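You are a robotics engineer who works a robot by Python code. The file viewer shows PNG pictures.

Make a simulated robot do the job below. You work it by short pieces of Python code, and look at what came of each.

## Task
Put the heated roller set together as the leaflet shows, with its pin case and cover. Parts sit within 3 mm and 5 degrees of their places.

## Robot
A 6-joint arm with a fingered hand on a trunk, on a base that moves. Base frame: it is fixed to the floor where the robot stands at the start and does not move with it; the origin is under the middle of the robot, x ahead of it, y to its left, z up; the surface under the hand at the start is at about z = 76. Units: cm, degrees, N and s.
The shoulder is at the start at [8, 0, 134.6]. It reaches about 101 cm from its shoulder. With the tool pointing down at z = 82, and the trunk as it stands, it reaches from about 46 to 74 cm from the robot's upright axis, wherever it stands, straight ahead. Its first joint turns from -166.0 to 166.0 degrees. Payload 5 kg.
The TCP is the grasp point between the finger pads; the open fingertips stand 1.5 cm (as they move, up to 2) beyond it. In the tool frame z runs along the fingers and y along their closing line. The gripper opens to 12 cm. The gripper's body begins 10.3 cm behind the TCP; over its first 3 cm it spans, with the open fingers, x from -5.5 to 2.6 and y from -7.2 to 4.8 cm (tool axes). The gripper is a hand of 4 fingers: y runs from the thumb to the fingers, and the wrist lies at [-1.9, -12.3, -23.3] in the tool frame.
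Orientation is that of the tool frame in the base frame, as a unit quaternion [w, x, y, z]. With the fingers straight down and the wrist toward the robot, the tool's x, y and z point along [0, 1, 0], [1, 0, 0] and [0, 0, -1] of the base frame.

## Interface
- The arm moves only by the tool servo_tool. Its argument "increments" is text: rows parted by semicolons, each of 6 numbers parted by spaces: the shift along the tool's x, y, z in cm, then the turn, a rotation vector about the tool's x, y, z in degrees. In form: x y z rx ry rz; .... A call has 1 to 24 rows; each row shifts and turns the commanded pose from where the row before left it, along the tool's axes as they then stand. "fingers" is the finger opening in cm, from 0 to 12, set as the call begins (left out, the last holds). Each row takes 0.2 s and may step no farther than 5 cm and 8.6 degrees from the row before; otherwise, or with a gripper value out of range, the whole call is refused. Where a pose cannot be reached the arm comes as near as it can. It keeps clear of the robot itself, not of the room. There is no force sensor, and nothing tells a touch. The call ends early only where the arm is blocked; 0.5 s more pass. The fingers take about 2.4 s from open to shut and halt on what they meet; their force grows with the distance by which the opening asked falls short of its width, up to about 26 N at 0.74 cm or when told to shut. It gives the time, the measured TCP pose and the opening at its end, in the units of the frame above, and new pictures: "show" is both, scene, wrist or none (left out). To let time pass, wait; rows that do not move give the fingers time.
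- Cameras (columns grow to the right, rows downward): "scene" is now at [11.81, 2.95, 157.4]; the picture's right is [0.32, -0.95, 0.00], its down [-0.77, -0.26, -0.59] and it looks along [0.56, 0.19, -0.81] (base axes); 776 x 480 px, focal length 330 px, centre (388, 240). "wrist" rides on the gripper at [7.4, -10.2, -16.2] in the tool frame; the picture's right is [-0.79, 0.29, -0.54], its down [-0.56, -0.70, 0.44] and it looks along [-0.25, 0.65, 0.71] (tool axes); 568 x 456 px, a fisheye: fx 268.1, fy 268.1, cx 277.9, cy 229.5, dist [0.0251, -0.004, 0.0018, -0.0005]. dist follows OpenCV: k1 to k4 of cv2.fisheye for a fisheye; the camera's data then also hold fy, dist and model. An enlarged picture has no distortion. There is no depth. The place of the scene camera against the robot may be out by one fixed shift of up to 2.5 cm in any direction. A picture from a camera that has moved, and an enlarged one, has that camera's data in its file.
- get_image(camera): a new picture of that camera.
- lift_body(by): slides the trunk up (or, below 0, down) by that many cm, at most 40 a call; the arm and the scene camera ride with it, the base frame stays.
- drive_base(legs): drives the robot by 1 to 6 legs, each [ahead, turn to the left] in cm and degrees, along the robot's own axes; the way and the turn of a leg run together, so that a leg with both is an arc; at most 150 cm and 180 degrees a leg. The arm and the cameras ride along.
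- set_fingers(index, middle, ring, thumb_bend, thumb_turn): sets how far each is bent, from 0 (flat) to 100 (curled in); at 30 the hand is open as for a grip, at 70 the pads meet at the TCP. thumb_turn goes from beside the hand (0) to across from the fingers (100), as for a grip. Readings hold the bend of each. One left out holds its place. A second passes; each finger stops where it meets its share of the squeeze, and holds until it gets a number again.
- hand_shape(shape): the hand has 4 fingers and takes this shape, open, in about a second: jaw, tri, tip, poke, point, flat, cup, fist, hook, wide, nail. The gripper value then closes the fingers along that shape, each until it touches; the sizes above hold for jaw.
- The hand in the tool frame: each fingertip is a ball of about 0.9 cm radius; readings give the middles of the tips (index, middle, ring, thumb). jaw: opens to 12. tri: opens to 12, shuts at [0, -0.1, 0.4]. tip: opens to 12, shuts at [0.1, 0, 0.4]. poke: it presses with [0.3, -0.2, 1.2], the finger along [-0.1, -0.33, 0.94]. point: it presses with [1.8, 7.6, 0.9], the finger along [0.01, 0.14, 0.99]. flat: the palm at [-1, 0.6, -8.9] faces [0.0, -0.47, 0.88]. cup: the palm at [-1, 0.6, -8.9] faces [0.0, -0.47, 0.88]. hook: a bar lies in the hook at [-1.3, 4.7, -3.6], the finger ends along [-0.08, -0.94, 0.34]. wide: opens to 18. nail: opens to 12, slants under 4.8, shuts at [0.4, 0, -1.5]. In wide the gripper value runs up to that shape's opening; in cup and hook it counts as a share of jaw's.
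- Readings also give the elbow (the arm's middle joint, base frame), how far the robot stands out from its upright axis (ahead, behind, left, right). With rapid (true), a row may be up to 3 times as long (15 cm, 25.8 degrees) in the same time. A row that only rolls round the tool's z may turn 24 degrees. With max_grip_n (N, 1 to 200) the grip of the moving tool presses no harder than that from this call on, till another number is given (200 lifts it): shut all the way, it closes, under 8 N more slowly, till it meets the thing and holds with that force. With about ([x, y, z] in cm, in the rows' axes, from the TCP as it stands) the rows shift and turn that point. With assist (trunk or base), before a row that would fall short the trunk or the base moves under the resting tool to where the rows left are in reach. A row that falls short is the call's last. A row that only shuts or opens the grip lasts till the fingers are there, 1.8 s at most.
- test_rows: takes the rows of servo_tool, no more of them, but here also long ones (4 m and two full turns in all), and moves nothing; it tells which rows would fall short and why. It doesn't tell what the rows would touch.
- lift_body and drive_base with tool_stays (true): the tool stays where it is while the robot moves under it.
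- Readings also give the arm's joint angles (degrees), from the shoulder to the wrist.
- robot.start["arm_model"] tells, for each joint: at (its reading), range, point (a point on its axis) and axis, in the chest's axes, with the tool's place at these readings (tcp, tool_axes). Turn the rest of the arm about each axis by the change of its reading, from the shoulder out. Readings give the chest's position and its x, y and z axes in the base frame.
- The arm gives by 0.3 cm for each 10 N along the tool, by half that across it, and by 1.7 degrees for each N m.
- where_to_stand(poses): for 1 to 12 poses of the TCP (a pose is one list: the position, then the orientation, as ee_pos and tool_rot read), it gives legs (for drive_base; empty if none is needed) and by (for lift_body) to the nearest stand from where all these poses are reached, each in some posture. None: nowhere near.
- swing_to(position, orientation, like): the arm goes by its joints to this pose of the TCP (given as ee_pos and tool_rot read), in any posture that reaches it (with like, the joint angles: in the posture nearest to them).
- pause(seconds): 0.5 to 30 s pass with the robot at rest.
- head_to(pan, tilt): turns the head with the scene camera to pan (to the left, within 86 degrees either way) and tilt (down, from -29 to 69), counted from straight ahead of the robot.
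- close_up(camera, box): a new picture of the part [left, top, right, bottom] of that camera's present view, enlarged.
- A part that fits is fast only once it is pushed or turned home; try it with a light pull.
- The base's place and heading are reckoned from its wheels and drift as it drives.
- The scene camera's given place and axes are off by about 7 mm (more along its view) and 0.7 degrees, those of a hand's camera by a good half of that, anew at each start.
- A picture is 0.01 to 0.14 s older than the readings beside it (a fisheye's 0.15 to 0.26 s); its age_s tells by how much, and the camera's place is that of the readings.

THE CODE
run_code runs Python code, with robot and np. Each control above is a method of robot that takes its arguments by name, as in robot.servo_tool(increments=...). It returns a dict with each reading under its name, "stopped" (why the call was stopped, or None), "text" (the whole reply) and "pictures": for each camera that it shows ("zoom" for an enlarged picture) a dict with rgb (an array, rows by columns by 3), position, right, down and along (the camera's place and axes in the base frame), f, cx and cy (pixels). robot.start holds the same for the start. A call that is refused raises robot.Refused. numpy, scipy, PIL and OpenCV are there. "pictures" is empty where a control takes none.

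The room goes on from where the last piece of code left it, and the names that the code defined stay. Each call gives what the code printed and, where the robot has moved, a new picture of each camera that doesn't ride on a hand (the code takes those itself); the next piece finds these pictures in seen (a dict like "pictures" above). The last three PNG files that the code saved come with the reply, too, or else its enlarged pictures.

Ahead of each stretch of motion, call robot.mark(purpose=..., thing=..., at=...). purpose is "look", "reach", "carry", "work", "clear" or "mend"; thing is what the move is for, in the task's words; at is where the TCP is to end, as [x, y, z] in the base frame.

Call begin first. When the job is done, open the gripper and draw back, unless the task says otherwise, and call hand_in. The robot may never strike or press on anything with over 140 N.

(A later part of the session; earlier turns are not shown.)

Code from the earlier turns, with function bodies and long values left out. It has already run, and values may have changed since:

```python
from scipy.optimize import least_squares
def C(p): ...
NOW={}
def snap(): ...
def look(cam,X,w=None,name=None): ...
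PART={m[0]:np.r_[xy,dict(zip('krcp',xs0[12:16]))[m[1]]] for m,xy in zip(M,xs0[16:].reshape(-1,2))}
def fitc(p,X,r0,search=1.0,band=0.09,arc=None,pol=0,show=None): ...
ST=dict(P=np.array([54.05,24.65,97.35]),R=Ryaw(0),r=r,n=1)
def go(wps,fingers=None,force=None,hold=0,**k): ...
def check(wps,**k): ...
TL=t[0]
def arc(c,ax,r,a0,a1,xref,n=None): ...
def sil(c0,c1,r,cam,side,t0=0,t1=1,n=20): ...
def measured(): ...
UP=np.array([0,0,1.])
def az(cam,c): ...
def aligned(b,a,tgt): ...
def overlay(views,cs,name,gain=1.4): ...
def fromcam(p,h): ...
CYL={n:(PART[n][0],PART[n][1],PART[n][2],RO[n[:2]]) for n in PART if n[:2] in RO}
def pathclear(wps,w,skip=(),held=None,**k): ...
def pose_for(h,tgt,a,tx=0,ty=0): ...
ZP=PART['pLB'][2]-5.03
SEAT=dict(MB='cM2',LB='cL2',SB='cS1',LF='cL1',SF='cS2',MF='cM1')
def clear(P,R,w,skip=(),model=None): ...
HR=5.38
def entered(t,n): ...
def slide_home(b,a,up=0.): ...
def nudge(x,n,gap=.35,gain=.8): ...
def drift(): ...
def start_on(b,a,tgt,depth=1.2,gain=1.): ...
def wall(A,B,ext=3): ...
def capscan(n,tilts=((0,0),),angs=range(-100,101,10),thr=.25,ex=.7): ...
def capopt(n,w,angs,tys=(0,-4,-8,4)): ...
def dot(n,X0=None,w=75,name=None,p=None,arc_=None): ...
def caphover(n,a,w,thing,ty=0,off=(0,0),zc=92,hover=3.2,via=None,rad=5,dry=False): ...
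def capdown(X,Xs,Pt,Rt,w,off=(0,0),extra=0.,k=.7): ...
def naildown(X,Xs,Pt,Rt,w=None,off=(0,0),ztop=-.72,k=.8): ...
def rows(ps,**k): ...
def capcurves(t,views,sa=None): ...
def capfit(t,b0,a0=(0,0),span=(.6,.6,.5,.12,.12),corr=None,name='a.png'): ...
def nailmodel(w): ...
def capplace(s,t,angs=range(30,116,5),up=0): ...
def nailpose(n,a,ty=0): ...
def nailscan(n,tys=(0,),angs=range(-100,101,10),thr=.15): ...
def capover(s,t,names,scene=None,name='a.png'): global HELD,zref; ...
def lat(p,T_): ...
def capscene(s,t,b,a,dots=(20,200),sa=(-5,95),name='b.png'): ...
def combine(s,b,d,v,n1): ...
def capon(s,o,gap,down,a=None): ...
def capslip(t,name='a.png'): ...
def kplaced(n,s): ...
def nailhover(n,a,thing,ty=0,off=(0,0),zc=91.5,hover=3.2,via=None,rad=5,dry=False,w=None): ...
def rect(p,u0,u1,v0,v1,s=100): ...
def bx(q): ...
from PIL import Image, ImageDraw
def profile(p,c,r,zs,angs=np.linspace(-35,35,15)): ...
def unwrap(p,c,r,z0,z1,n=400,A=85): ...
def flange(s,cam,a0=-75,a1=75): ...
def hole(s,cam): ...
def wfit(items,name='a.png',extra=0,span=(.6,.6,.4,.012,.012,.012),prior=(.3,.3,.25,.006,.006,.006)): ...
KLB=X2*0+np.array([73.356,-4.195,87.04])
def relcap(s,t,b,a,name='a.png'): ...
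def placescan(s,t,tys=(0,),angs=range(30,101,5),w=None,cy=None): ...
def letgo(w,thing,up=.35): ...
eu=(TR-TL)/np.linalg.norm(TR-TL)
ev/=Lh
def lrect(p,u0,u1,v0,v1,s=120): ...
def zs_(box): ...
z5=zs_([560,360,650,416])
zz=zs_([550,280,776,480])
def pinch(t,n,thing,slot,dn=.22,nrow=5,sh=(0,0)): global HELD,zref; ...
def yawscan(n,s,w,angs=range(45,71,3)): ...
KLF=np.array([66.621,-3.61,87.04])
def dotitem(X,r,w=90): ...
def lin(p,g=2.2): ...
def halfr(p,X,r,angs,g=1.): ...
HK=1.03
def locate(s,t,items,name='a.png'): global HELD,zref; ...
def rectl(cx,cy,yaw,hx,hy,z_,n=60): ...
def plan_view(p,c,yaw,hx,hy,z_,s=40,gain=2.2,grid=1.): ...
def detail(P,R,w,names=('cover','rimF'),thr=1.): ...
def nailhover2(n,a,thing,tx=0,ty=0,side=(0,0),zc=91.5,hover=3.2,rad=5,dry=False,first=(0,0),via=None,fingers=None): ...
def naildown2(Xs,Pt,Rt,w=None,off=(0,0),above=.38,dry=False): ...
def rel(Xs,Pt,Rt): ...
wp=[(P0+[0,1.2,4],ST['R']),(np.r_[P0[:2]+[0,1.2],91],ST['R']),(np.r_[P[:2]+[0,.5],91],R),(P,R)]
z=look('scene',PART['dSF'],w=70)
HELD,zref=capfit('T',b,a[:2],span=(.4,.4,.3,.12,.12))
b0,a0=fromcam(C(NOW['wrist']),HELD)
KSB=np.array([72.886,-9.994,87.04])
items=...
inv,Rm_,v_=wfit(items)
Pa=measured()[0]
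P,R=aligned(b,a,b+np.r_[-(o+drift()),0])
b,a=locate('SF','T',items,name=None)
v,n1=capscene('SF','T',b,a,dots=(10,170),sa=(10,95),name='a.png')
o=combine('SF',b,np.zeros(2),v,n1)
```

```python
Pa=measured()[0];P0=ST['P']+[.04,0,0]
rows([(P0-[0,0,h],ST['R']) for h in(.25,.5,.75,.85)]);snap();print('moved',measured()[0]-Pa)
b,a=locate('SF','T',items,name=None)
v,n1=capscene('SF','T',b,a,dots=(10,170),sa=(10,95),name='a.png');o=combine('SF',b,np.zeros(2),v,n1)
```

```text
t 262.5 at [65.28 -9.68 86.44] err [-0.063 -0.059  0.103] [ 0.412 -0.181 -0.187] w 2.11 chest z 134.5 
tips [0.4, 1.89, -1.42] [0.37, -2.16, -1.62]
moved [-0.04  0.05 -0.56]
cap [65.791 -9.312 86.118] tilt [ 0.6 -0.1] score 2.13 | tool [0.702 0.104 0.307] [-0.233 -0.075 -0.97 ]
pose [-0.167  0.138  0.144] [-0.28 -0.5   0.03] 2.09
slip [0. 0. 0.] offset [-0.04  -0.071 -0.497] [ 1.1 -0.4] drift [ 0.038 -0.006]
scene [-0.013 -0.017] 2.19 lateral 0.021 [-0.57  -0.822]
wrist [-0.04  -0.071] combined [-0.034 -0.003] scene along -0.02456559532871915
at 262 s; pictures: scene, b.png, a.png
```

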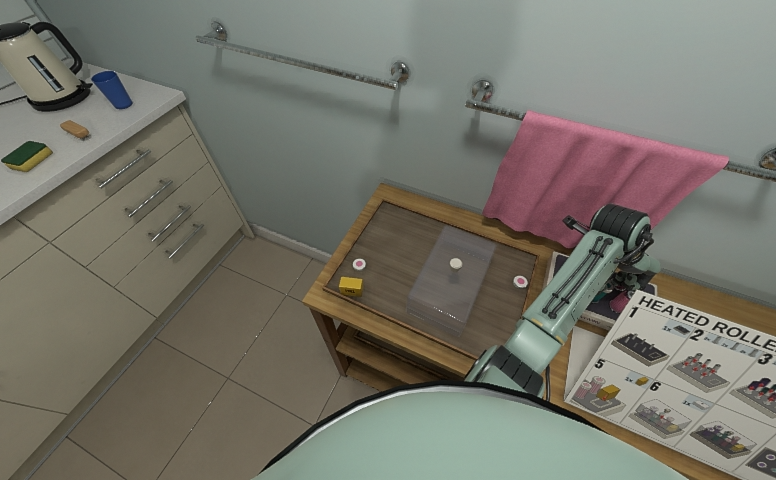

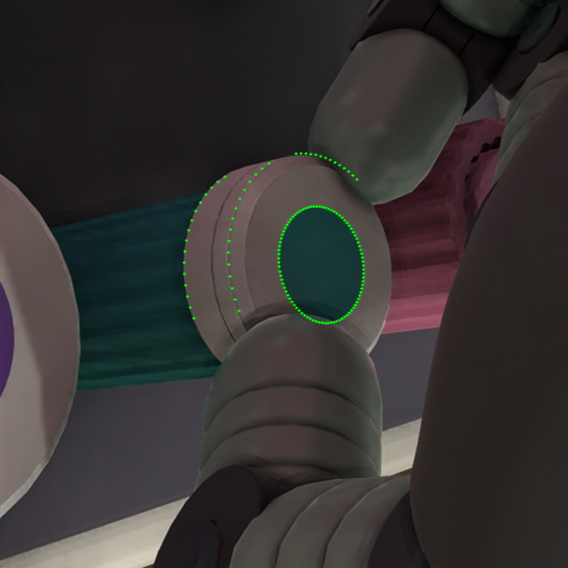

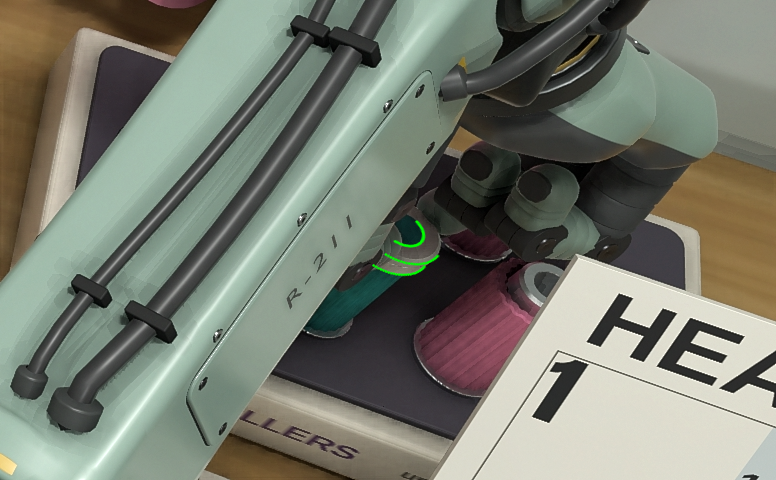

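```python
kplaced('kT2','SF');print(clear(*measured(),4.1,('kSF',SEAT['SF'],'rSF')))
letgo(4.1,'second teal cap',up=.2)
CY0=dict(CYL)
print('none');placescan('MB','P',(0,-6),angs=range(40,71,5));placescan('MF','P',(-10,-16),angs=range(35,66,5))
CYL['kMB']=(*PART['dMB'][:2],87.15,1.8);print('MB on');placescan('MF','P',(-10,-16),angs=range(35,66,5));CYL.pop('kMB')
CYL['kMF']=(*PART['dMF'][:2],87.15,1.8);print('MF on');placescan('MB','P',(0,-6),angs=range(40,71,5));CYL.pop('kMF')
for n in('kP1','kP2'):nailscan(n,tys=(0,-6,-10,-16),angs=range(-20,61,5),thr=.2)
```

```text
(np.float64(1.405835451186765), 'kLF')
t 263.6 at [65.21 -9.55 86.35] err [-0.133  0.071 -0.187] [ 0.477 -0.034 -0.203] w 4.13 chest z 134.66 
tips [0.33, 3.09, -1.48] [0.33, -3.08, -1.54]
none
MB 0 40:0.8 kSF | 45:0.7 kSF | 50:0.8 kSF | 55:0.9 kSF | 60:0.8 kSB | 65:0.5 kSB | 70:0.1 kSB
MB -6 40:0.3 towel | 45:0.6 towel | 50:0.8 kSF | 55:1.0 towel | 60:0.7 kSB | 65:0.3 kSB | 70:-0.1 kSB
MF -10 35:-0.2 leaf | 40:0.1 leaf | 45:0.4 leaf | 50:0.7 leaf | 55:0.9 kSF | 60:0.5 kSF | 65:0.1 kSF
MF -16 35:0.4 leaf | 40:0.8 leaf | 45:1.2 leaf | 50:1.1 kSF | 55:0.8 kSF | 60:0.4 kSF | 65:-0.0 kSF
MB on
MF -10 35:-0.2 leaf | 40:0.1 leaf | 45:0.4 leaf | 50:0.7 leaf | 55:0.9 kSF | 60:0.5 kSF | 65:0.1 kSF
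MF -16 35:0.3 kMB | 40:0.7 kMB | 45:1.1 kMB | 50:1.1 kSF | 55:0.8 kSF | 60:0.4 kSF | 65:-0.0 kSF
MF on
MB 0 40:0.8 kSF | 45:0.7 kSF | 50:0.8 kSF | 55:0.9 kSF | 60:0.8 kSB | 65:0.5 kSB | 70:0.1 kSB
MB -6 40:0.3 towel | 45:0.6 towel | 50:0.8 kSF | 55:1.0 towel | 60:0.7 kSB | 65:0.3 kSB | 70:-0.1 kSB
kP1 0 25:0.4 pins | 30:0.9 pins | 35:1.0 rimL | 40:0.7 rimL | 45:0.4 rimL | 50:0.3 rimL
kP1 -6 20:0.3 pins | 25:0.7 pins | 30:1.1 pins | 35:0.9 rimL | 40:0.6 rimL | 45:0.4 rimL | 50:0.2 rimL
kP1 -10 20:0.3 pins | 25:0.7 pins | 30:1.2 pins | 35:0.9 rimL | 40:0.5 rimL | 45:0.3 rimL
kP1 -16 20:0.4 pins | 25:0.9 pins | 30:1.1 rimL | 35:0.7 rimL | 40:0.4 rimL | 45:0.2 rimL
kP2 0 -5:0.5 rimR | 0:0.3 rimR
kP2 -6 -10:0.2 rimR | -5:0.6 rimR | 0:0.5 rimR | 5:0.4 rimR | 10:0.2 rimR
kP2 -10 -10:0.2 rimR | -5:0.6 rimR | 0:0.7 rimR | 5:0.5 rimR | 10:0.3 rimR | 15:0.2 rimR
kP2 -16 -10:0.3 rimR | -5:0.7 rimR | 0:0.9 rimR | 5:0.7 rimR | 10:0.5 rimR | 15:0.4 rimR | 20:0.3 rimR
at 264 s; pictures: scene
```

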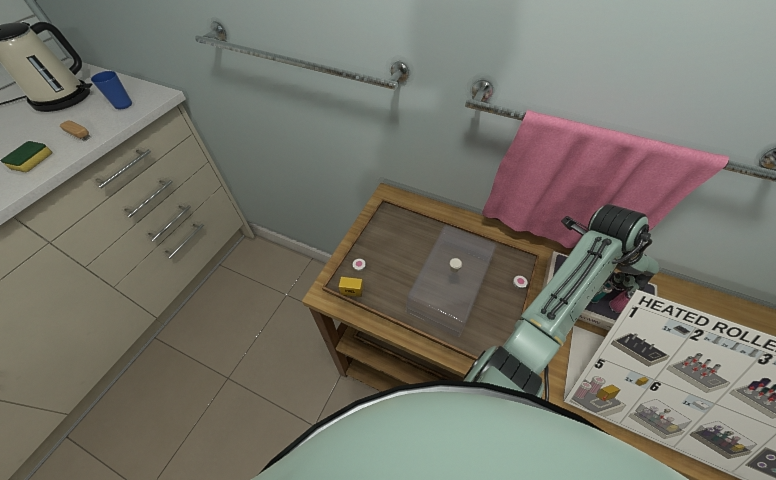

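```python
nailhover2('kP2',0,'first pink cap',ty=-16,zc=91.,dry=True)
nailhover2('kP2',0,'first pink cap',ty=-16,zc=91.)
X,Xs,Pt,Rt=dot('kP2',w=100,name='a.png');rel(Xs,Pt,Rt)
q=C(look('scene',PART['dSF'],w=40));KSF,rr,e,_=fitc(q,np.r_[PART['dSF'][:2],87.04],.751,.5,pol=1);print(KSF,rr,e,PART['dSF'])
z=look('scene',np.array([69,-9,84]),w=100);Image.fromarray(z['rgb']).save('b.png')
```

```text
at grasp (np.float64(0.8589372660824233), 'rimR')
rows 12 ik err 0.00 leaflet 15.6 maxstep 6 [ 15.  12.   0.  97.  -4. -69. -20.]
path clear [('1.2', 'kSF')] min 1.2
at grasp (np.float64(0.8589372660824233), 'rimR')
rows 12 ik err 0.00 leaflet 15.6 maxstep 6 [ 15.  12.   0.  97.  -4. -69. -20.]
path clear [('1.2', 'kSF')] min 1.2
t 266.4 at [66.75  6.87 79.51] err [-0.068  0.068 -0.147] [ 0.634  0.046 -0.252] w 4.09 chest z 134.66 
dot on plane [-0.195  0.206  0.   ] by size [ 0.05  -0.044 -0.377] e 0.005 | tool [1.114 0.104 2.113] hand [ 0.001  0.041 -0.241]
cap from pinch: along x -0.06 y 0.04, top under the balls 3.21
[65.998 -9.379 87.04 ] 0.7486891316299988 0.004412231158887926 [65.994 -9.378 86.466]
at 266 s; pictures: scene, a.png, b.png
```

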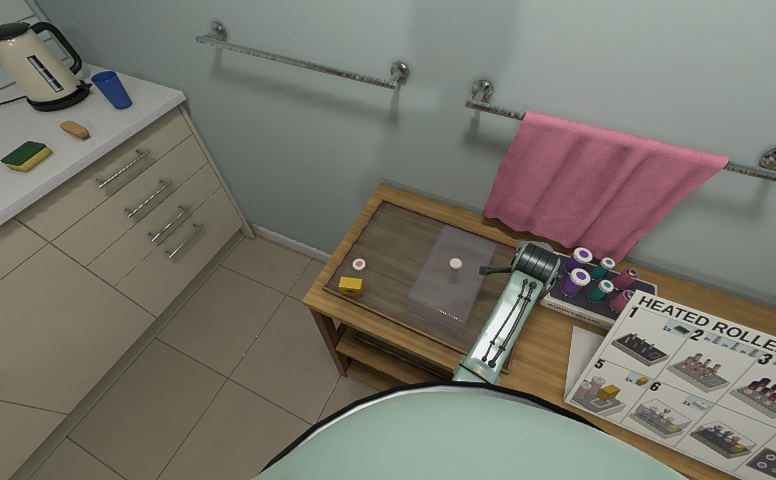

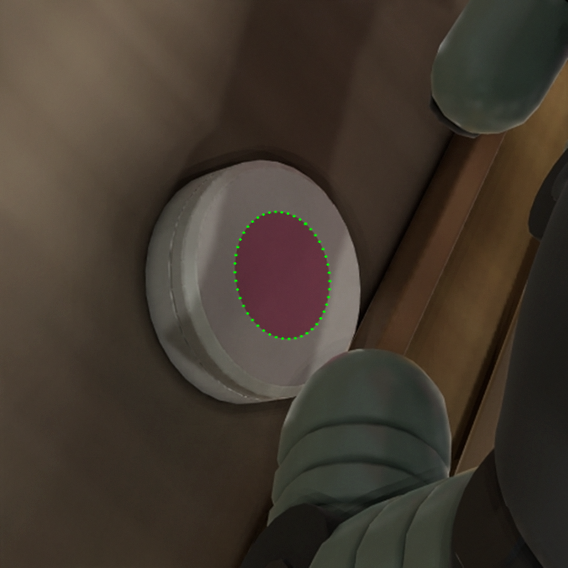

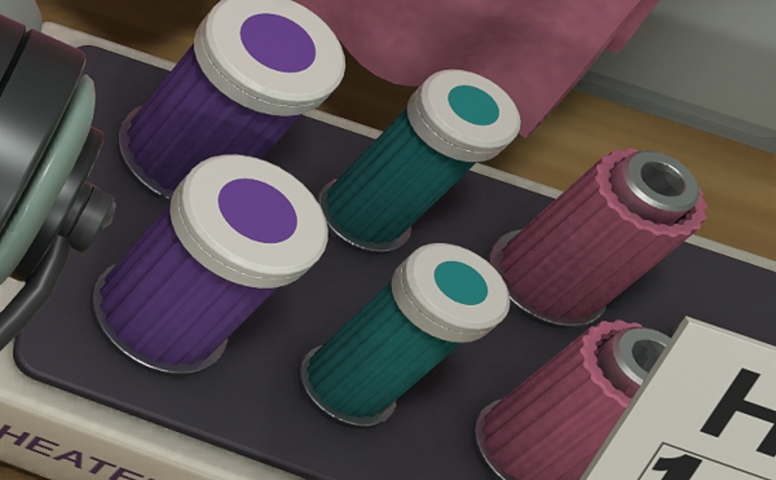

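```python
naildown2(Xs,Pt,Rt,w=4.1,above=.1)
X,Xs,Pt,Rt=dot('kP2',w=100,name='a.png');rel(Xs,Pt,Rt)
```

```text
down 3.112337941402467 side [0.002 0.024 0.   ] clear (np.float64(0.695372227234919), 'rimR')
t 267.7 at [66.69  6.7  76.58] err [-0.13  -0.125  0.035] [ 0.634  0.046 -0.252] w 4.09 chest z 134.66 
[[0.3, 2.96, -1.48], [-1.1, -0.39, -5.64], [-3.27, -0.86, -6.56], [0.33, -3.08, -1.54]]
dot on plane [-0.231  0.235  0.   ] by size [ 0.042 -0.039 -0.341] e 0.004 | tool [ 0.4    0.172 -0.744] hand [-0.086 -0.047 -0.036]
cap from pinch: along x 0.01 y 0.12, top under the balls 0.27
at 268 s; pictures: scene, a.png
```

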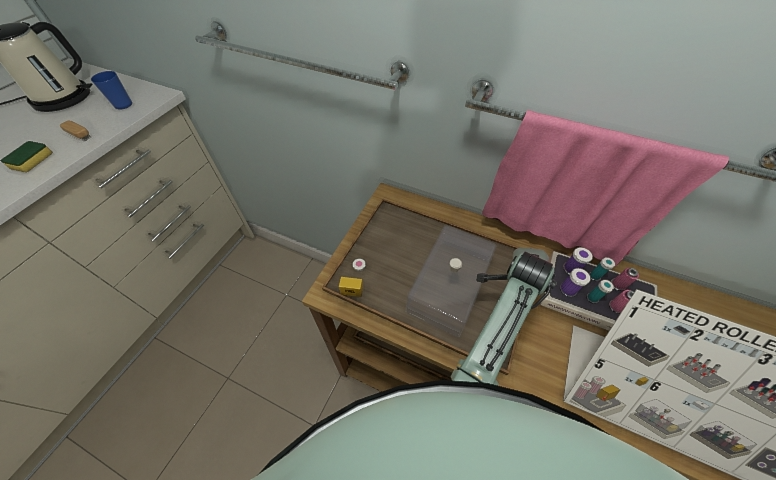

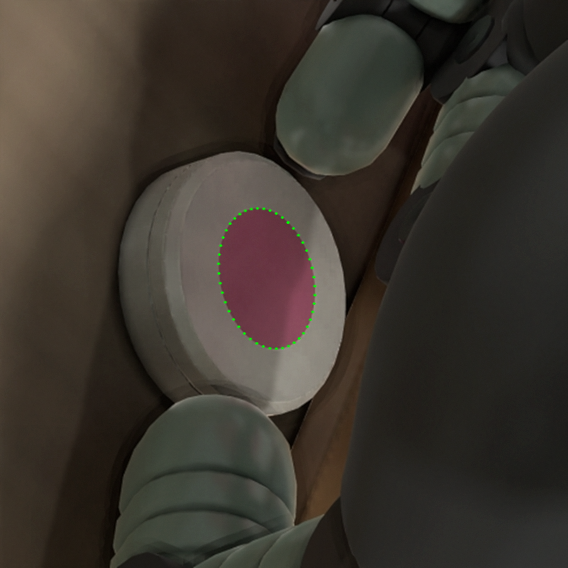

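```python
def pinch(t,n,thing,slot,dn=.22,nrow=4,sh=(0,0),b0=(.35,.05,0.)):
    global HELD,zref
    R0=ST['R'];P0=ST['P']+(R0@np.r_[sh,0])*[1,1,0]
    rows([(P0-[0,0,dn],R0)]*nrow,fingers=0,max_grip_n=5)
    robot.mark(purpose='carry',thing=thing,at=list(PART['d'+slot]))
    rows([(P0+[0,0,h],R0) for h in (.6,1.4,2.2)]);snap()
    Pm,Rm=measured();HELD,zref=capfit(t,Pm+Rm@np.array(b0))
pinch('P','kP2','first pink cap','MF',dn=.22,sh=(0,.08),b0=(.65,.1,.1))
yawscan('kP2','MF',4.0,range(38,63,3))
```

```text
t 268.9 at [66.99  6.94 76.41] err [0.09  0.115 0.085] [ 0.725 -0.206 -0.298] w 3.21 chest z 134.66 
tips [0.43, 2.43, -1.61] [0.34, -2.6, -1.66]
t 269.9 at [66.84  7.01 78.72] err [-0.06   0.185 -0.025] [ 0.645  0.058 -0.172] w 3.09 chest z 134.66 
tips [0.3, 2.42, -1.61] [0.3, -2.52, -1.68]
cap [66.953  7.549 78.504] tilt [ 1.5 -0. ] score 2.02 | tool [ 0.625 -0.01   0.006] [-0.264  0.026 -0.964]
38 open 0.26 leaf shut 0.26 leaf ik 0.00
41 open 0.48 leaf shut 0.48 leaf ik 0.00
44 open 0.73 leaf shut 0.73 leaf ik 0.00
47 open 1.00 leaf shut 1.00 leaf ik 0.00
50 open 1.30 leaf shut 1.30 leaf ik 0.00
53 open 1.11 kSF shut 1.08 kSF ik 0.00
56 open 0.89 kSF shut 0.85 kSF ik 0.00
59 open 0.66 kSF shut 0.63 kSF ik 0.00
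62 open 0.42 kSF shut 0.41 kSF ik 0.00
at 270 s; pictures: scene, a.png
```

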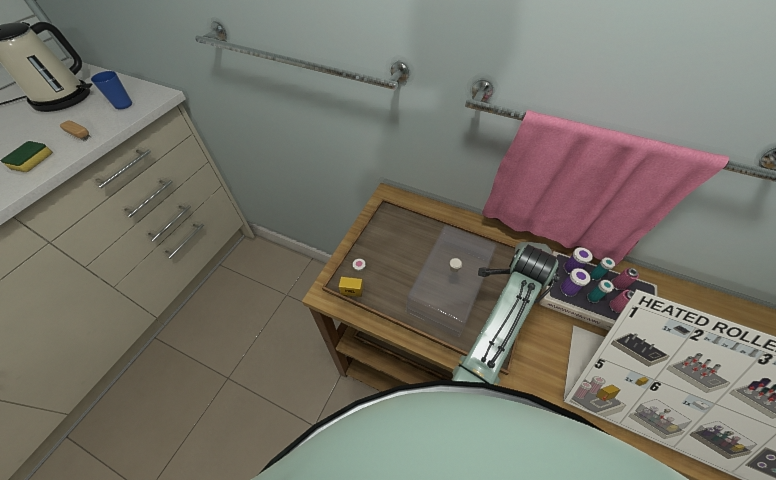

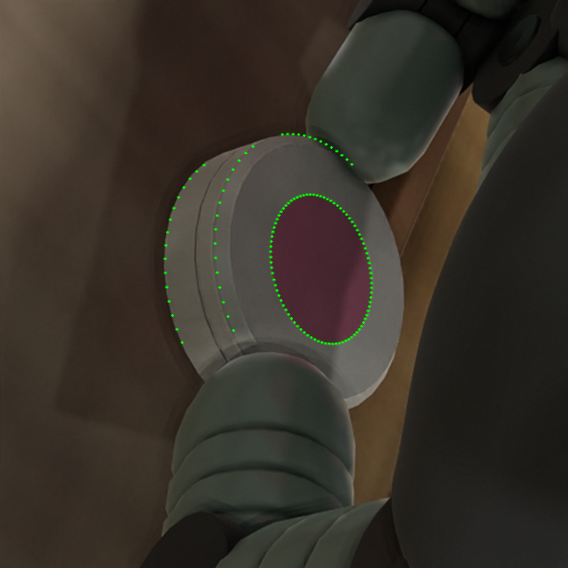

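```python
pts={(0,0):(96,192),(0,1):(68,655),(0,2):(42,1098),(1,0):(471,193),(1,1):(437,657),(1,2):(405,1101),(2,0):(851,194),(2,1):(811,660),(2,2):(771,1104),(3,2):(1136,1107)}
W=lambda px:TL+(px[0]/36-2)*eu+(px[1]/36-2)*ev
camz=zz['position'];D={k:W(v)-camz for k,v in pts.items()};dTL=W((63,74))-camz;dBL=W((5,1121))-camz
BL_=camz+dBL*(76.15-camz[2])/dBL[2]
def frame(x):
    e1=np.array([np.sin(x[0]),-np.cos(x[0]),0]);h=np.array([np.cos(x[0]),np.sin(x[0]),0]);e2=h*np.cos(x[1])+UP*np.sin(x[1]);return e1,e2,np.cross(e1,e2)
def hit(d,x): e1,e2,n=frame(x);X=camz+d*((BL_-camz)@n)/(d@n);return X,(X-BL_)@e1,(X-BL_)@e2
def res(x):
    o={k:hit(d,x)[1:] for k,d in D.items()};r=[hit(dTL,x)[1]]
    for i in range(3):u=[o[i,j][0] for j in range(3)];r+=list(u-np.mean(u))
    for j in range(3):v=[o[i,j][1] for i in range(4) if (i,j) in o];r+=list(v-np.mean(v))
    return np.array(r)
s=least_squares(res,[-.09,.93]);print(np.degrees(s.x),np.abs(s.fun).max(),BL_,hit(dTL,s.x))
z=look('scene',TL,w=60);q=C(z);overlay([q],lambda k:[TL[None],hit(dTL,s.x)[0][None]],'a.png',1.)
```

```text
[-5.358 59.641] 0.04830644497708292 [40.273 -4.941 76.15 ] (array([ 55.414,  -6.394, 102.118]), np.float64(0.032178980064167105), np.float64(30.0948226066555))
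at 270 s; pictures: a.png
```

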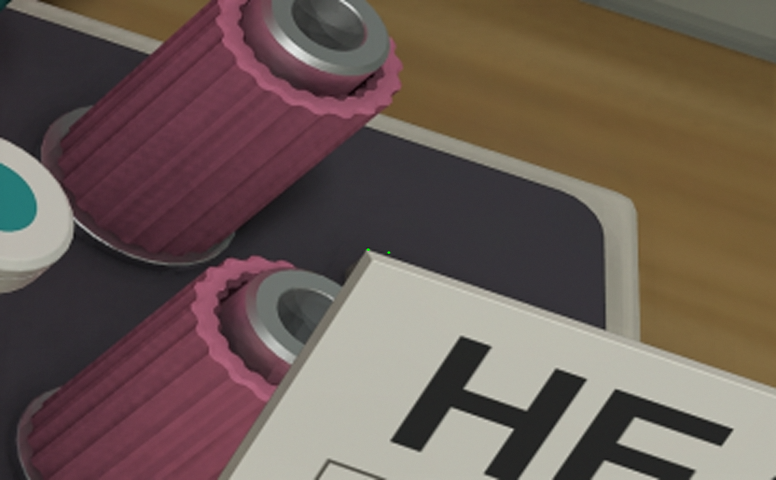

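```python
e1,e2,nl=frame(s.x);TL=hit(dTL,s.x)[0];TR=TL+e1*42;eu,ev=e1,-e2
yawscan('kP2','MF',4.0,range(38,63,3))
im5=lrect(z5,0,12,18,30.3,100);Image.fromarray(im5).save('a.png')
```

```text
38 open 0.52 leaf shut 0.52 leaf ik 0.00
41 open 0.84 leaf shut 0.84 leaf ik 0.00
44 open 1.19 leaf shut 1.19 leaf ik 0.00
47 open 1.56 kSF shut 1.52 kSF ik 0.00
50 open 1.33 kSF shut 1.30 kSF ik 0.00
53 open 1.11 kSF shut 1.08 kSF ik 0.00
56 open 0.89 kSF shut 0.85 kSF ik 0.00
59 open 0.66 kSF shut 0.63 kSF ik 0.00
62 open 0.42 kSF shut 0.41 kSF ik 0.00
at 270 s; pictures: a.png
```

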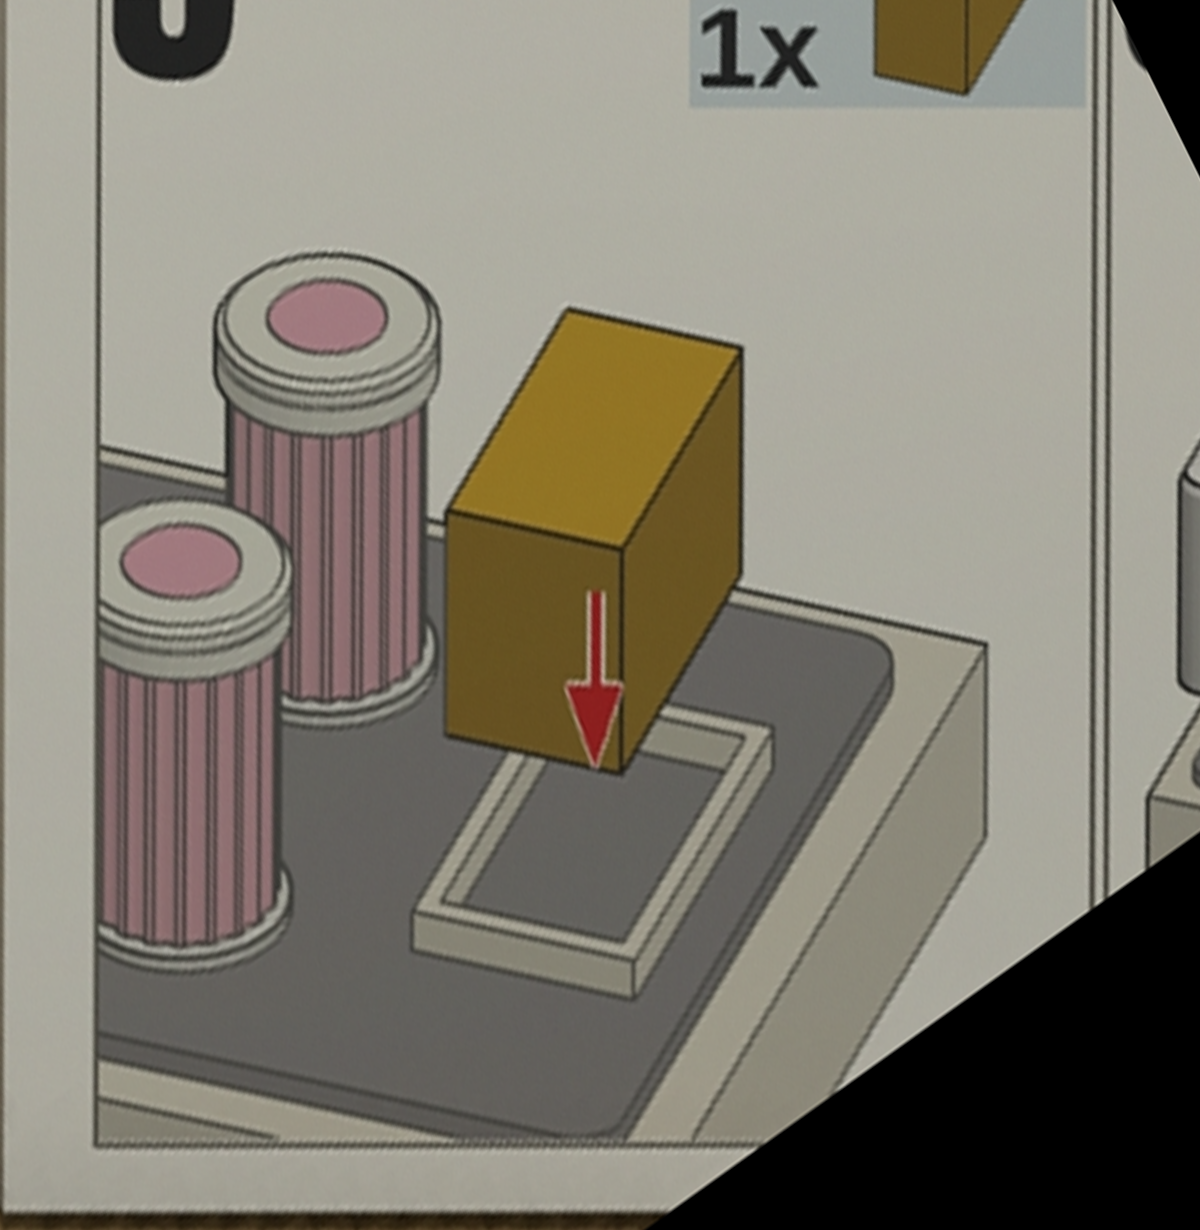

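```python
def carrycap(n,s,a,t,gap=.8,bias=(-.12,.22),first=(0,0),zc=91,dry=False):
    global HELD,zref
    P,R=pose_for(HELD,PART['d'+s]+np.r_[bias,gap],a,0,0);P0=ST['P'].copy()
    wp=[(np.r_[P0[:2]+first,zc-.3],ST['R']),(np.r_[P[:2]+[0,.5],zc],R),(P,R)]
    check(wp,rad=5);pathclear(wp,ST['r']['gripper_width'],(n,SEAT[s],'r'+s),rad=5)
    if dry:return
    go(wp,rad=5);snap()
    Image.fromarray(NOW['wrist']['rgb']).resize((1136,912),Image.LANCZOS).save('c.png')
    z=look('scene',PART['d'+s],w=70);Image.fromarray(z['rgb']).save('b.png')
    b,a=fromcam(C(NOW['wrist']),HELD);HELD,zref=capfit(t,b,a[:2],span=(.4,.4,.3,.12,.12));b0,a0=fromcam(C(NOW['wrist']),HELD);print(b0-PART['d'+s],b0-b);return b0,a0
carrycap('kP2','MF',49,'P',dry=True)
```

```text
rows 13 ik err 0.00 leaflet 8.8 maxstep 6 [ 28.  28.   0.  85. -25. -80.  13.]
path clear [] min 1.9
at 270 s; pictures: none, as the robot has not moved
```

```python
b0,a0=carrycap('kP2','MF',49,'P')
```

```text
rows 13 ik err 0.00 leaflet 8.8 maxstep 6 [ 28.  28.   0.  85. -25. -80.  13.]
path clear [] min 1.9
t 273.0 at [ 64.79 -15.23  87.01] err [-0.135 -0.063 -0.427] [ 0.709  0.005 -0.103] w 2.9 chest z 134.66 
cap [ 65.081 -14.833  86.869] tilt [-1.8  0.9] score 1.96 | tool [ 0.678 -0.035  0.07 ] [-0.271 -0.016 -0.963]
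[-0.413  0.154  0.403] [ 0.011  0.041 -0.076]
at 273 s; pictures: scene, c.png, b.png, a.png
```

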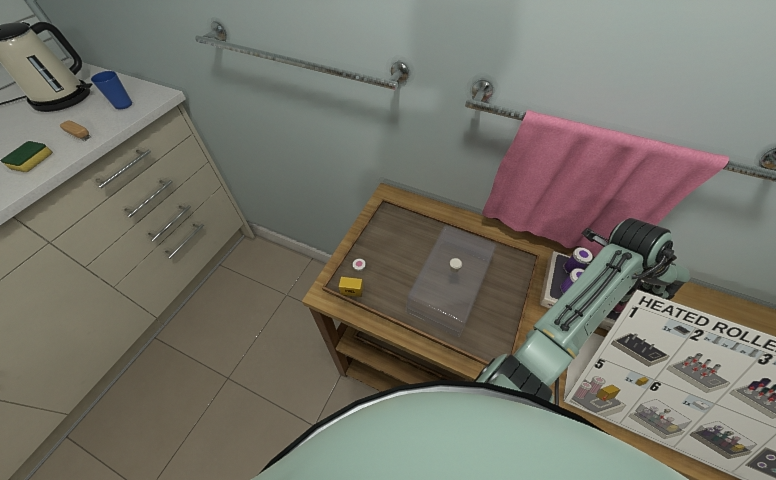

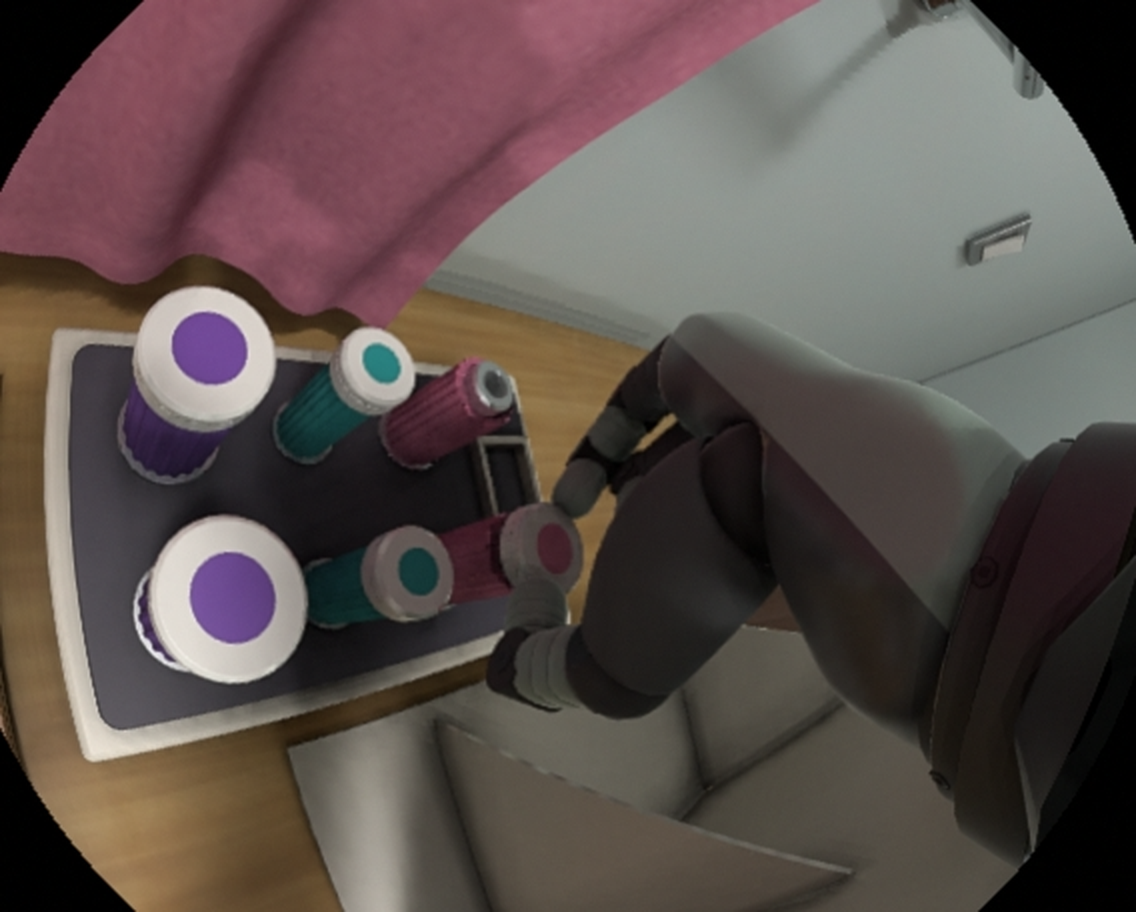

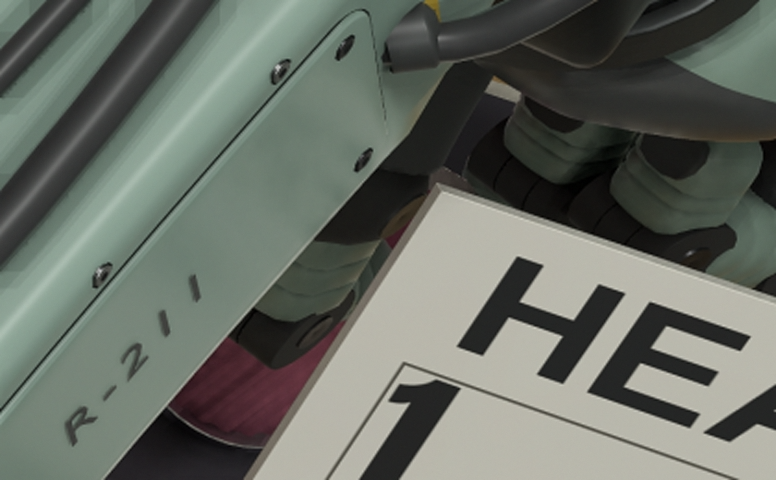

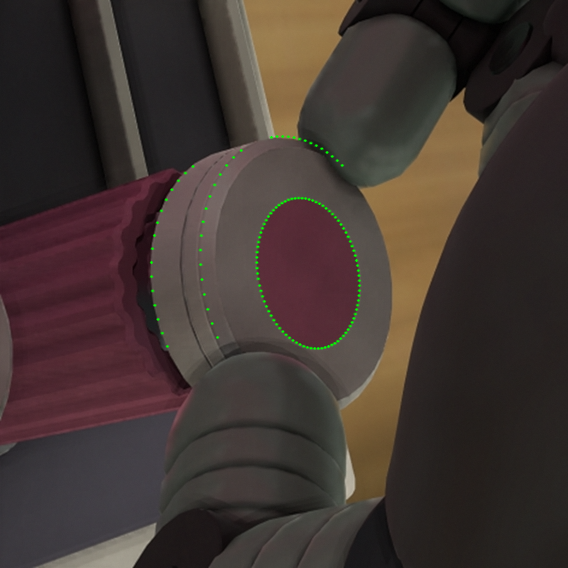

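```python
items=[dotitem(KLB,1.143),dotitem(KLF,1.143),dotitem(KSB,.751,60),dotitem(KSF,.751,70),
       (np.r_[PART['dMB'][:2],ZP+3],80,lambda c:[flange('MB',c,-70,75),hole('MB',c)]),
       (np.r_[PART['dSB'][:2],ZP+.2],60,lambda c:[flange('SB',c,-75,75)])]
inv,Rm_,v_=wfit(items,name='b.png')
b=inv(b0);a=Rm_.T@a0;print('offset',b-PART['dMF'],np.degrees(a[:2]),drift())
def fixcam(q,inv,Rm_):
    q=dict(q);q['position']=inv(q['position'])
    for k in('right','down','along'):q[k]=Rm_.T@np.array(q[k])
    return q
VIEWS=[]
def keep(X,w,tag): VIEWS.append((tag,fixcam(C(look('wrist',X,w=w)),inv,Rm_)));return VIEWS[-1][1]
keep(np.array([68.4,-21.2,80.5]),90,'frame');keep(np.array([69.5,-4,80]),260,'baseL');keep(np.array([68.5,-20,80]),170,'baseR')
q=fixcam(C(look('wrist',PART['dMF']-[0,0,1.5],w=90)),inv,Rm_);f=np.r_[PART['dMF'][:2],ZP+.2];tp=f+[0,0,HR];e=az(q['position'].copy(),f)
overlay([q],lambda k:[sil(f,tp,1.57,q['position'],-1,.1,.9,16),sil(f,tp,1.57,q['position'],1,.1,.9,16),arc(tp,UP,1.55,-80,80,e),arc(f+[0,0,6.05],UP,1.095,-80,80,e)],'a.png',2.)
```

```text
pose [-0.294  0.024  0.106] [-0.63 -0.23  0.06] 2.32
offset [-0.119  0.132  0.299] [-1.583  0.239] [ 0.081 -0.004]
at 273 s; pictures: b.png, a.png
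```

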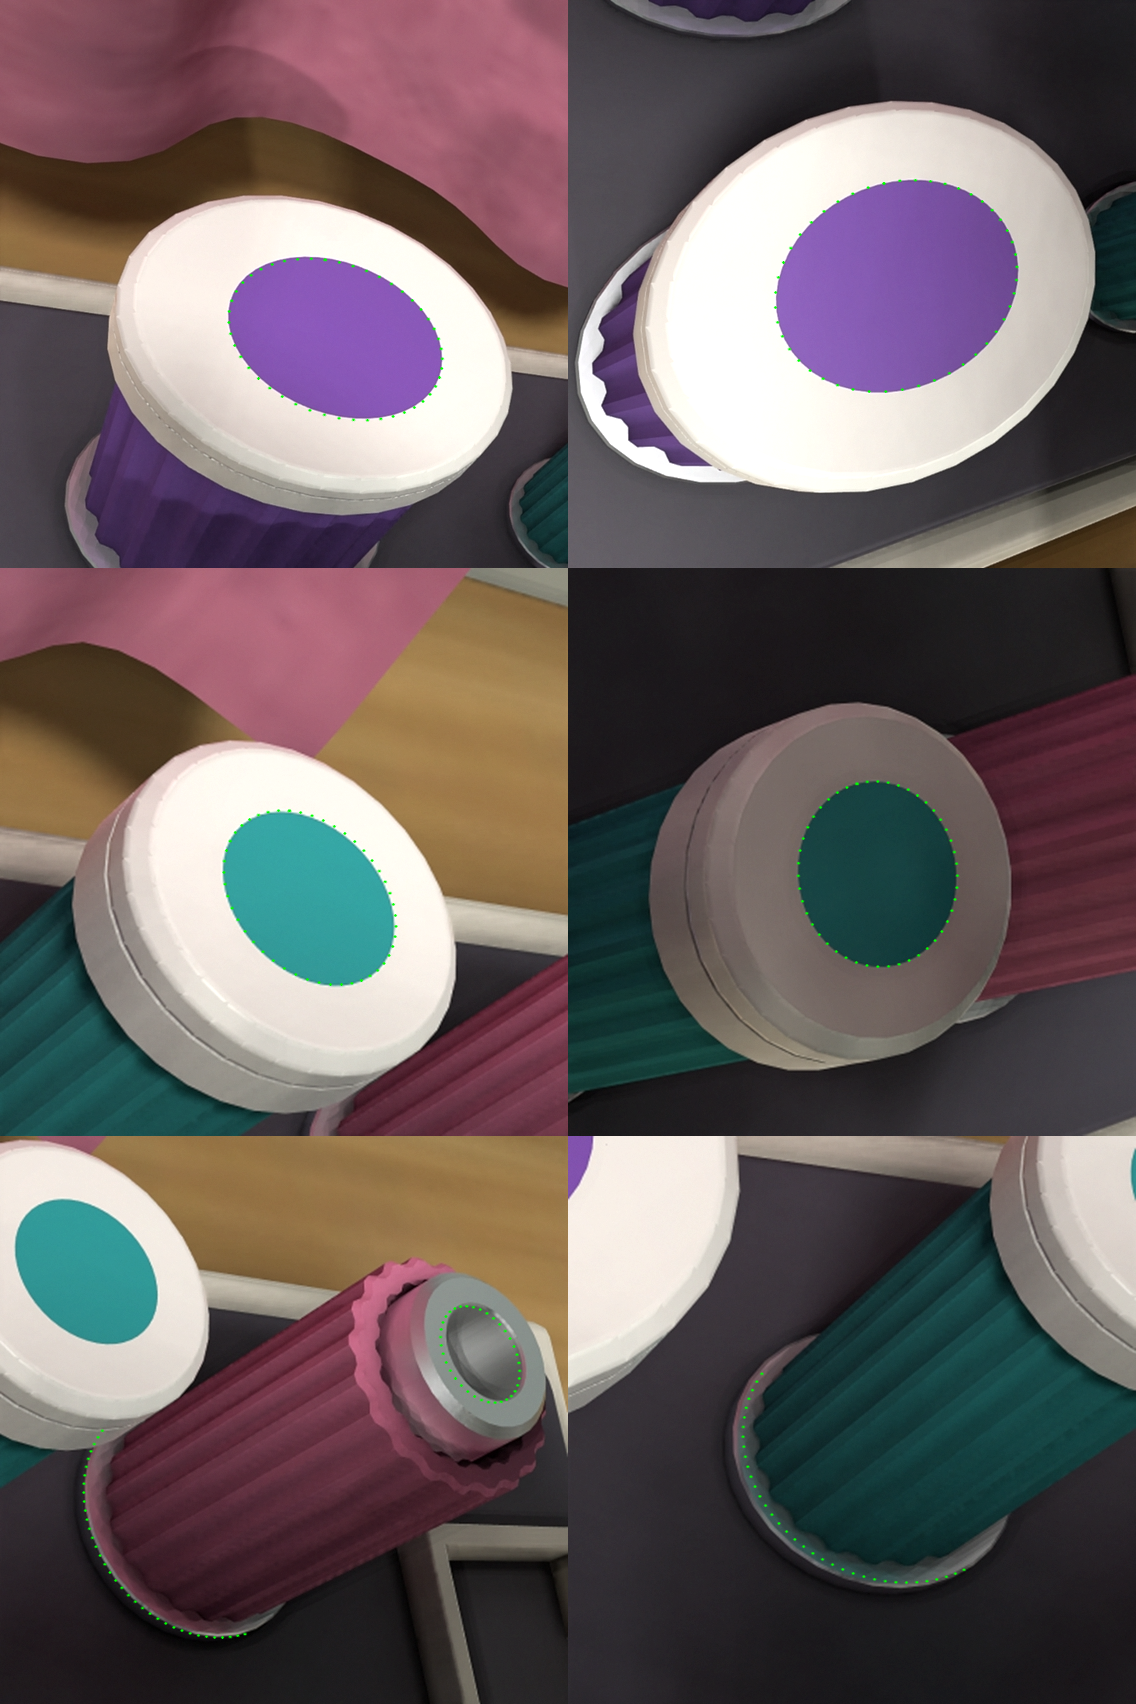

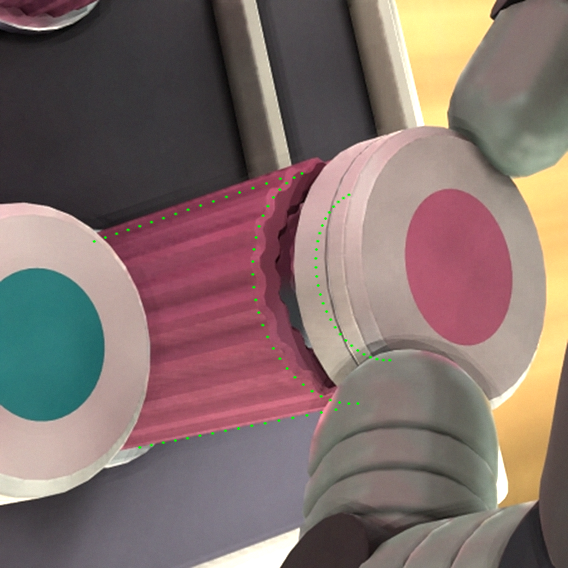

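```python
PART['dMF']=PART['dMF']+[.05,0,0]
o=(b-PART['dMF'])[:2];Pa=measured()[0]
P,R=aligned(b,a*.7+UP*.3,b+np.r_[-(o+drift()*.6),0])
rows([(P-[0,0,.03],R),(P-[0,0,.15],R),(P-[0,0,.32],R)]);snap();print('moved',measured()[0]-Pa)
items=items[:5]
b,a=locate('MF','P',items,name=None)
```

```text
t 273.9 at [ 64.96 -15.41  86.75] err [-0.099 -0.112 -0.374] [ 0.145 -0.005  0.014] w 2.9 chest z 134.66 
tips [0.39, 2.37, -1.47] [0.3, -2.52, -1.68]
moved [ 0.17 -0.18 -0.26]
cap [ 65.424 -14.972  86.627] tilt [-0.7  1.1] score 1.92 | tool [ 0.681 -0.043  0.065] [-0.269 -0.012 -0.963]
pose [-0.143  0.042 -0.013] [-0.48 -0.2   0.11] 2.52
slip [0. 0. 0.] offset [ 0.023 -0.028  0.176] [-0.5  0.6] drift [0.059 0.025]
at 274 s; pictures: scene, b.png
```

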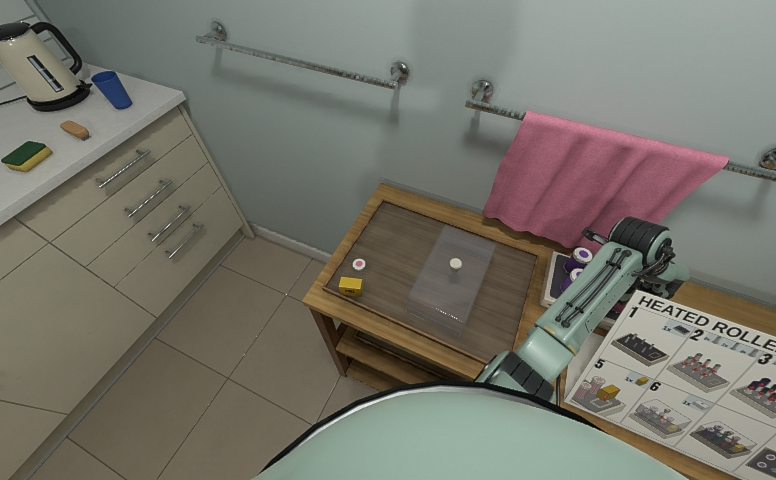

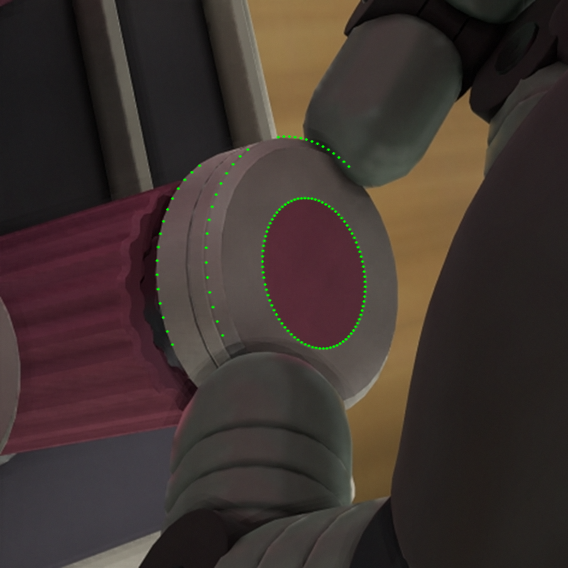

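```python
Pa=measured()[0];P0=ST['P']+[-.04,0,0]
rows([(P0-[0,0,h],ST['R']) for h in(.25,.55,.85,1.1,1.2)]);snap();print('moved',measured()[0]-Pa)
b,a=locate('MF','P',items,name=None)
```

```text
t 275.0 at [ 64.92 -15.27  86.02] err [-0.099  0.028  0.096] [ 0.003 -0.318 -0.09 ] w 3.0 chest z 134.55 
tips [0.42, 2.36, -1.55] [0.17, -2.64, -1.57]
moved [-0.04  0.14 -0.73]
cap [ 65.423 -14.892  86.107] tilt [0.5 0.4] score 1.94 | tool [ 0.597  0.002 -0.125] [-0.261  0.014 -0.965]
pose [-0.129  0.042  0.117] [-0.43 -0.13  0.2 ] 2.48
slip [0. 0. 0.] offset [ 0.008  0.05  -0.475] [ 0.6 -0.1] drift [ 0.059 -0.059]
at 275 s; pictures: scene, b.png
```

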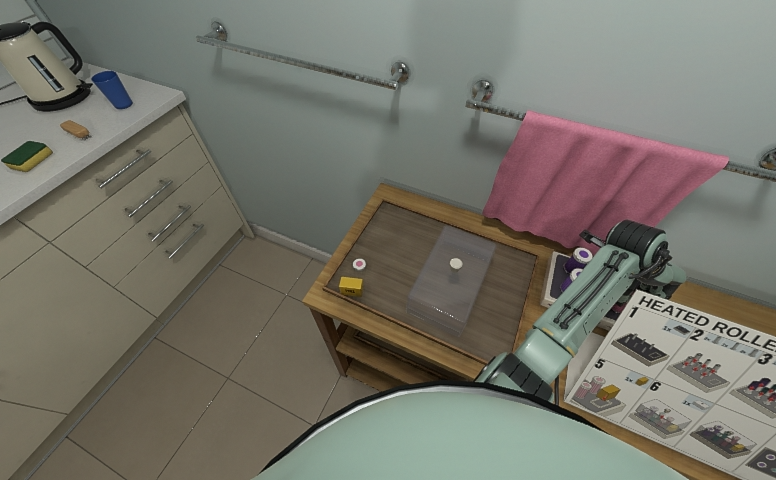

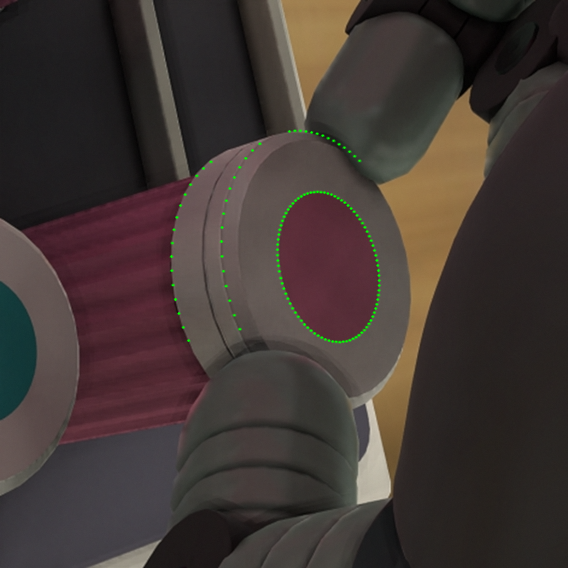

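```python
letgo(4.1,'first pink cap',up=.2);kplaced('kP2','MF')
b,a=locate('MF','P',items,name=None);KMF=b+a*HK
inv,Rm_,v_=wfit(items,name=None);keep(np.array([68.4,-21.2,80.5]),90,'frame')
nailhover2('kP1',33,'second pink cap',ty=-2,zc=91.5,dry=True,first=(.3,.3))
```

```text
t 276.1 at [ 65.02 -15.27  85.74] err [ 0.001  0.028 -0.384] [ 0.196  0.135 -0.113] w 4.1 chest z 134.61 
tips [0.27, 2.89, -1.51] [0.36, -3.19, -1.65]
cap [ 65.499 -14.85   86.116] tilt [1.3 0.4] score 1.86 | tool [ 0.611 -0.008 -0.517] [-0.255  0.02  -0.967]
pose [-0.033  0.081  0.126] [-0.59 -0.08  0.17] 2.44
slip [0. 0. 0.] offset [-0.012  0.051 -0.473] [ 1.4 -0.2] drift [-0.001 -0.059]
pose [-0.032  0.081  0.127] [-0.58 -0.08  0.17] 2.44
at grasp (np.float64(1.2289319545156903), 'rimL')
rows 21 ik err 0.00 leaflet 9.2 maxstep 6 [-42.  16.   0.  91. -36. -97.  67.]
path clear [('1.0', 'kMF')] min 1.0
at 276 s; pictures: scene, b.png
```

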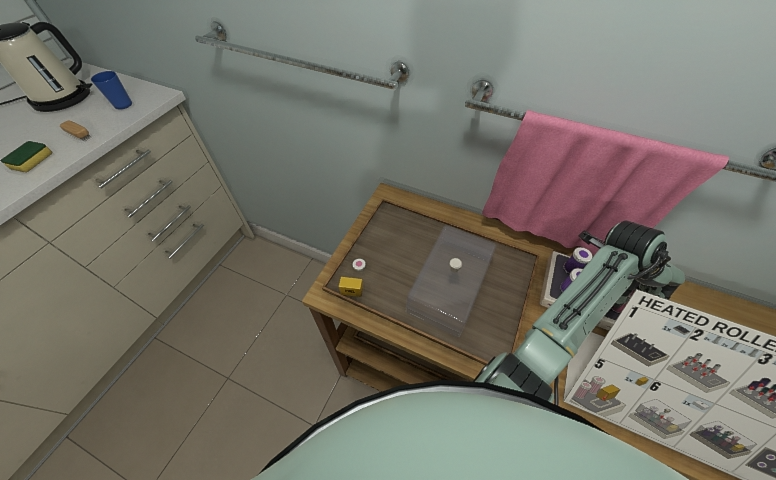

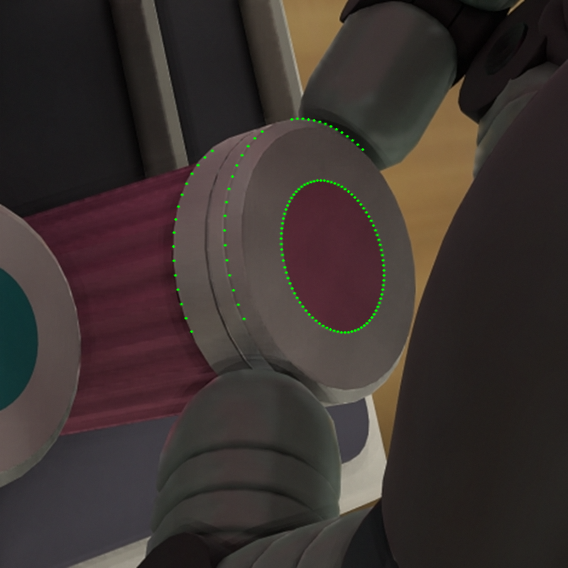

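```python
nailhover2('kP1',33,'second pink cap',ty=-2,zc=91.5,first=(.2,.2))
X,Xs,Pt,Rt=dot('kP1',w=100,name='a.png');rel(Xs,Pt,Rt)
z=look('scene',np.array([69,-11,84]),w=110);Image.fromarray(z['rgb']).save('b.png')
Image.fromarray(NOW['wrist']['rgb']).resize((1136,912),Image.LANCZOS).save('c.png')
q=C(look('scene',PART['dMB'],w=40));print(fitc(q,PART['dMB'],.633,.4,pol=1)[:3],PART['dMB'])
```

```text
at grasp (np.float64(1.2289319545156903), 'rimL')
rows 21 ik err 0.00 leaflet 9.2 maxstep 6 [-42.  16.   0.  91. -36. -97.  67.]
path clear [('1.0', 'kMF')] min 1.0
t 280.8 at [57.47 50.13 79.74] err [ 0.032 -0.006  0.203] [ 0.36  -0.112 -0.284] w 4.08 chest z 134.62 
dot on plane [ 0.085 -0.113  0.   ] by size [ 0.092 -0.13  -0.026] e 0.005 | tool [0.327 0.099 2.437] hand [0.123 0.005 0.344]
cap from pinch: along x -0.10 y 0.05, top under the balls 3.44
(array([ 72.373, -15.711,  86.466]), np.float64(0.6219382097461841), np.float64(0.01005021345235179)) [ 72.308 -15.58   86.466]
at 281 s; pictures: scene, a.png, b.png, c.png
```

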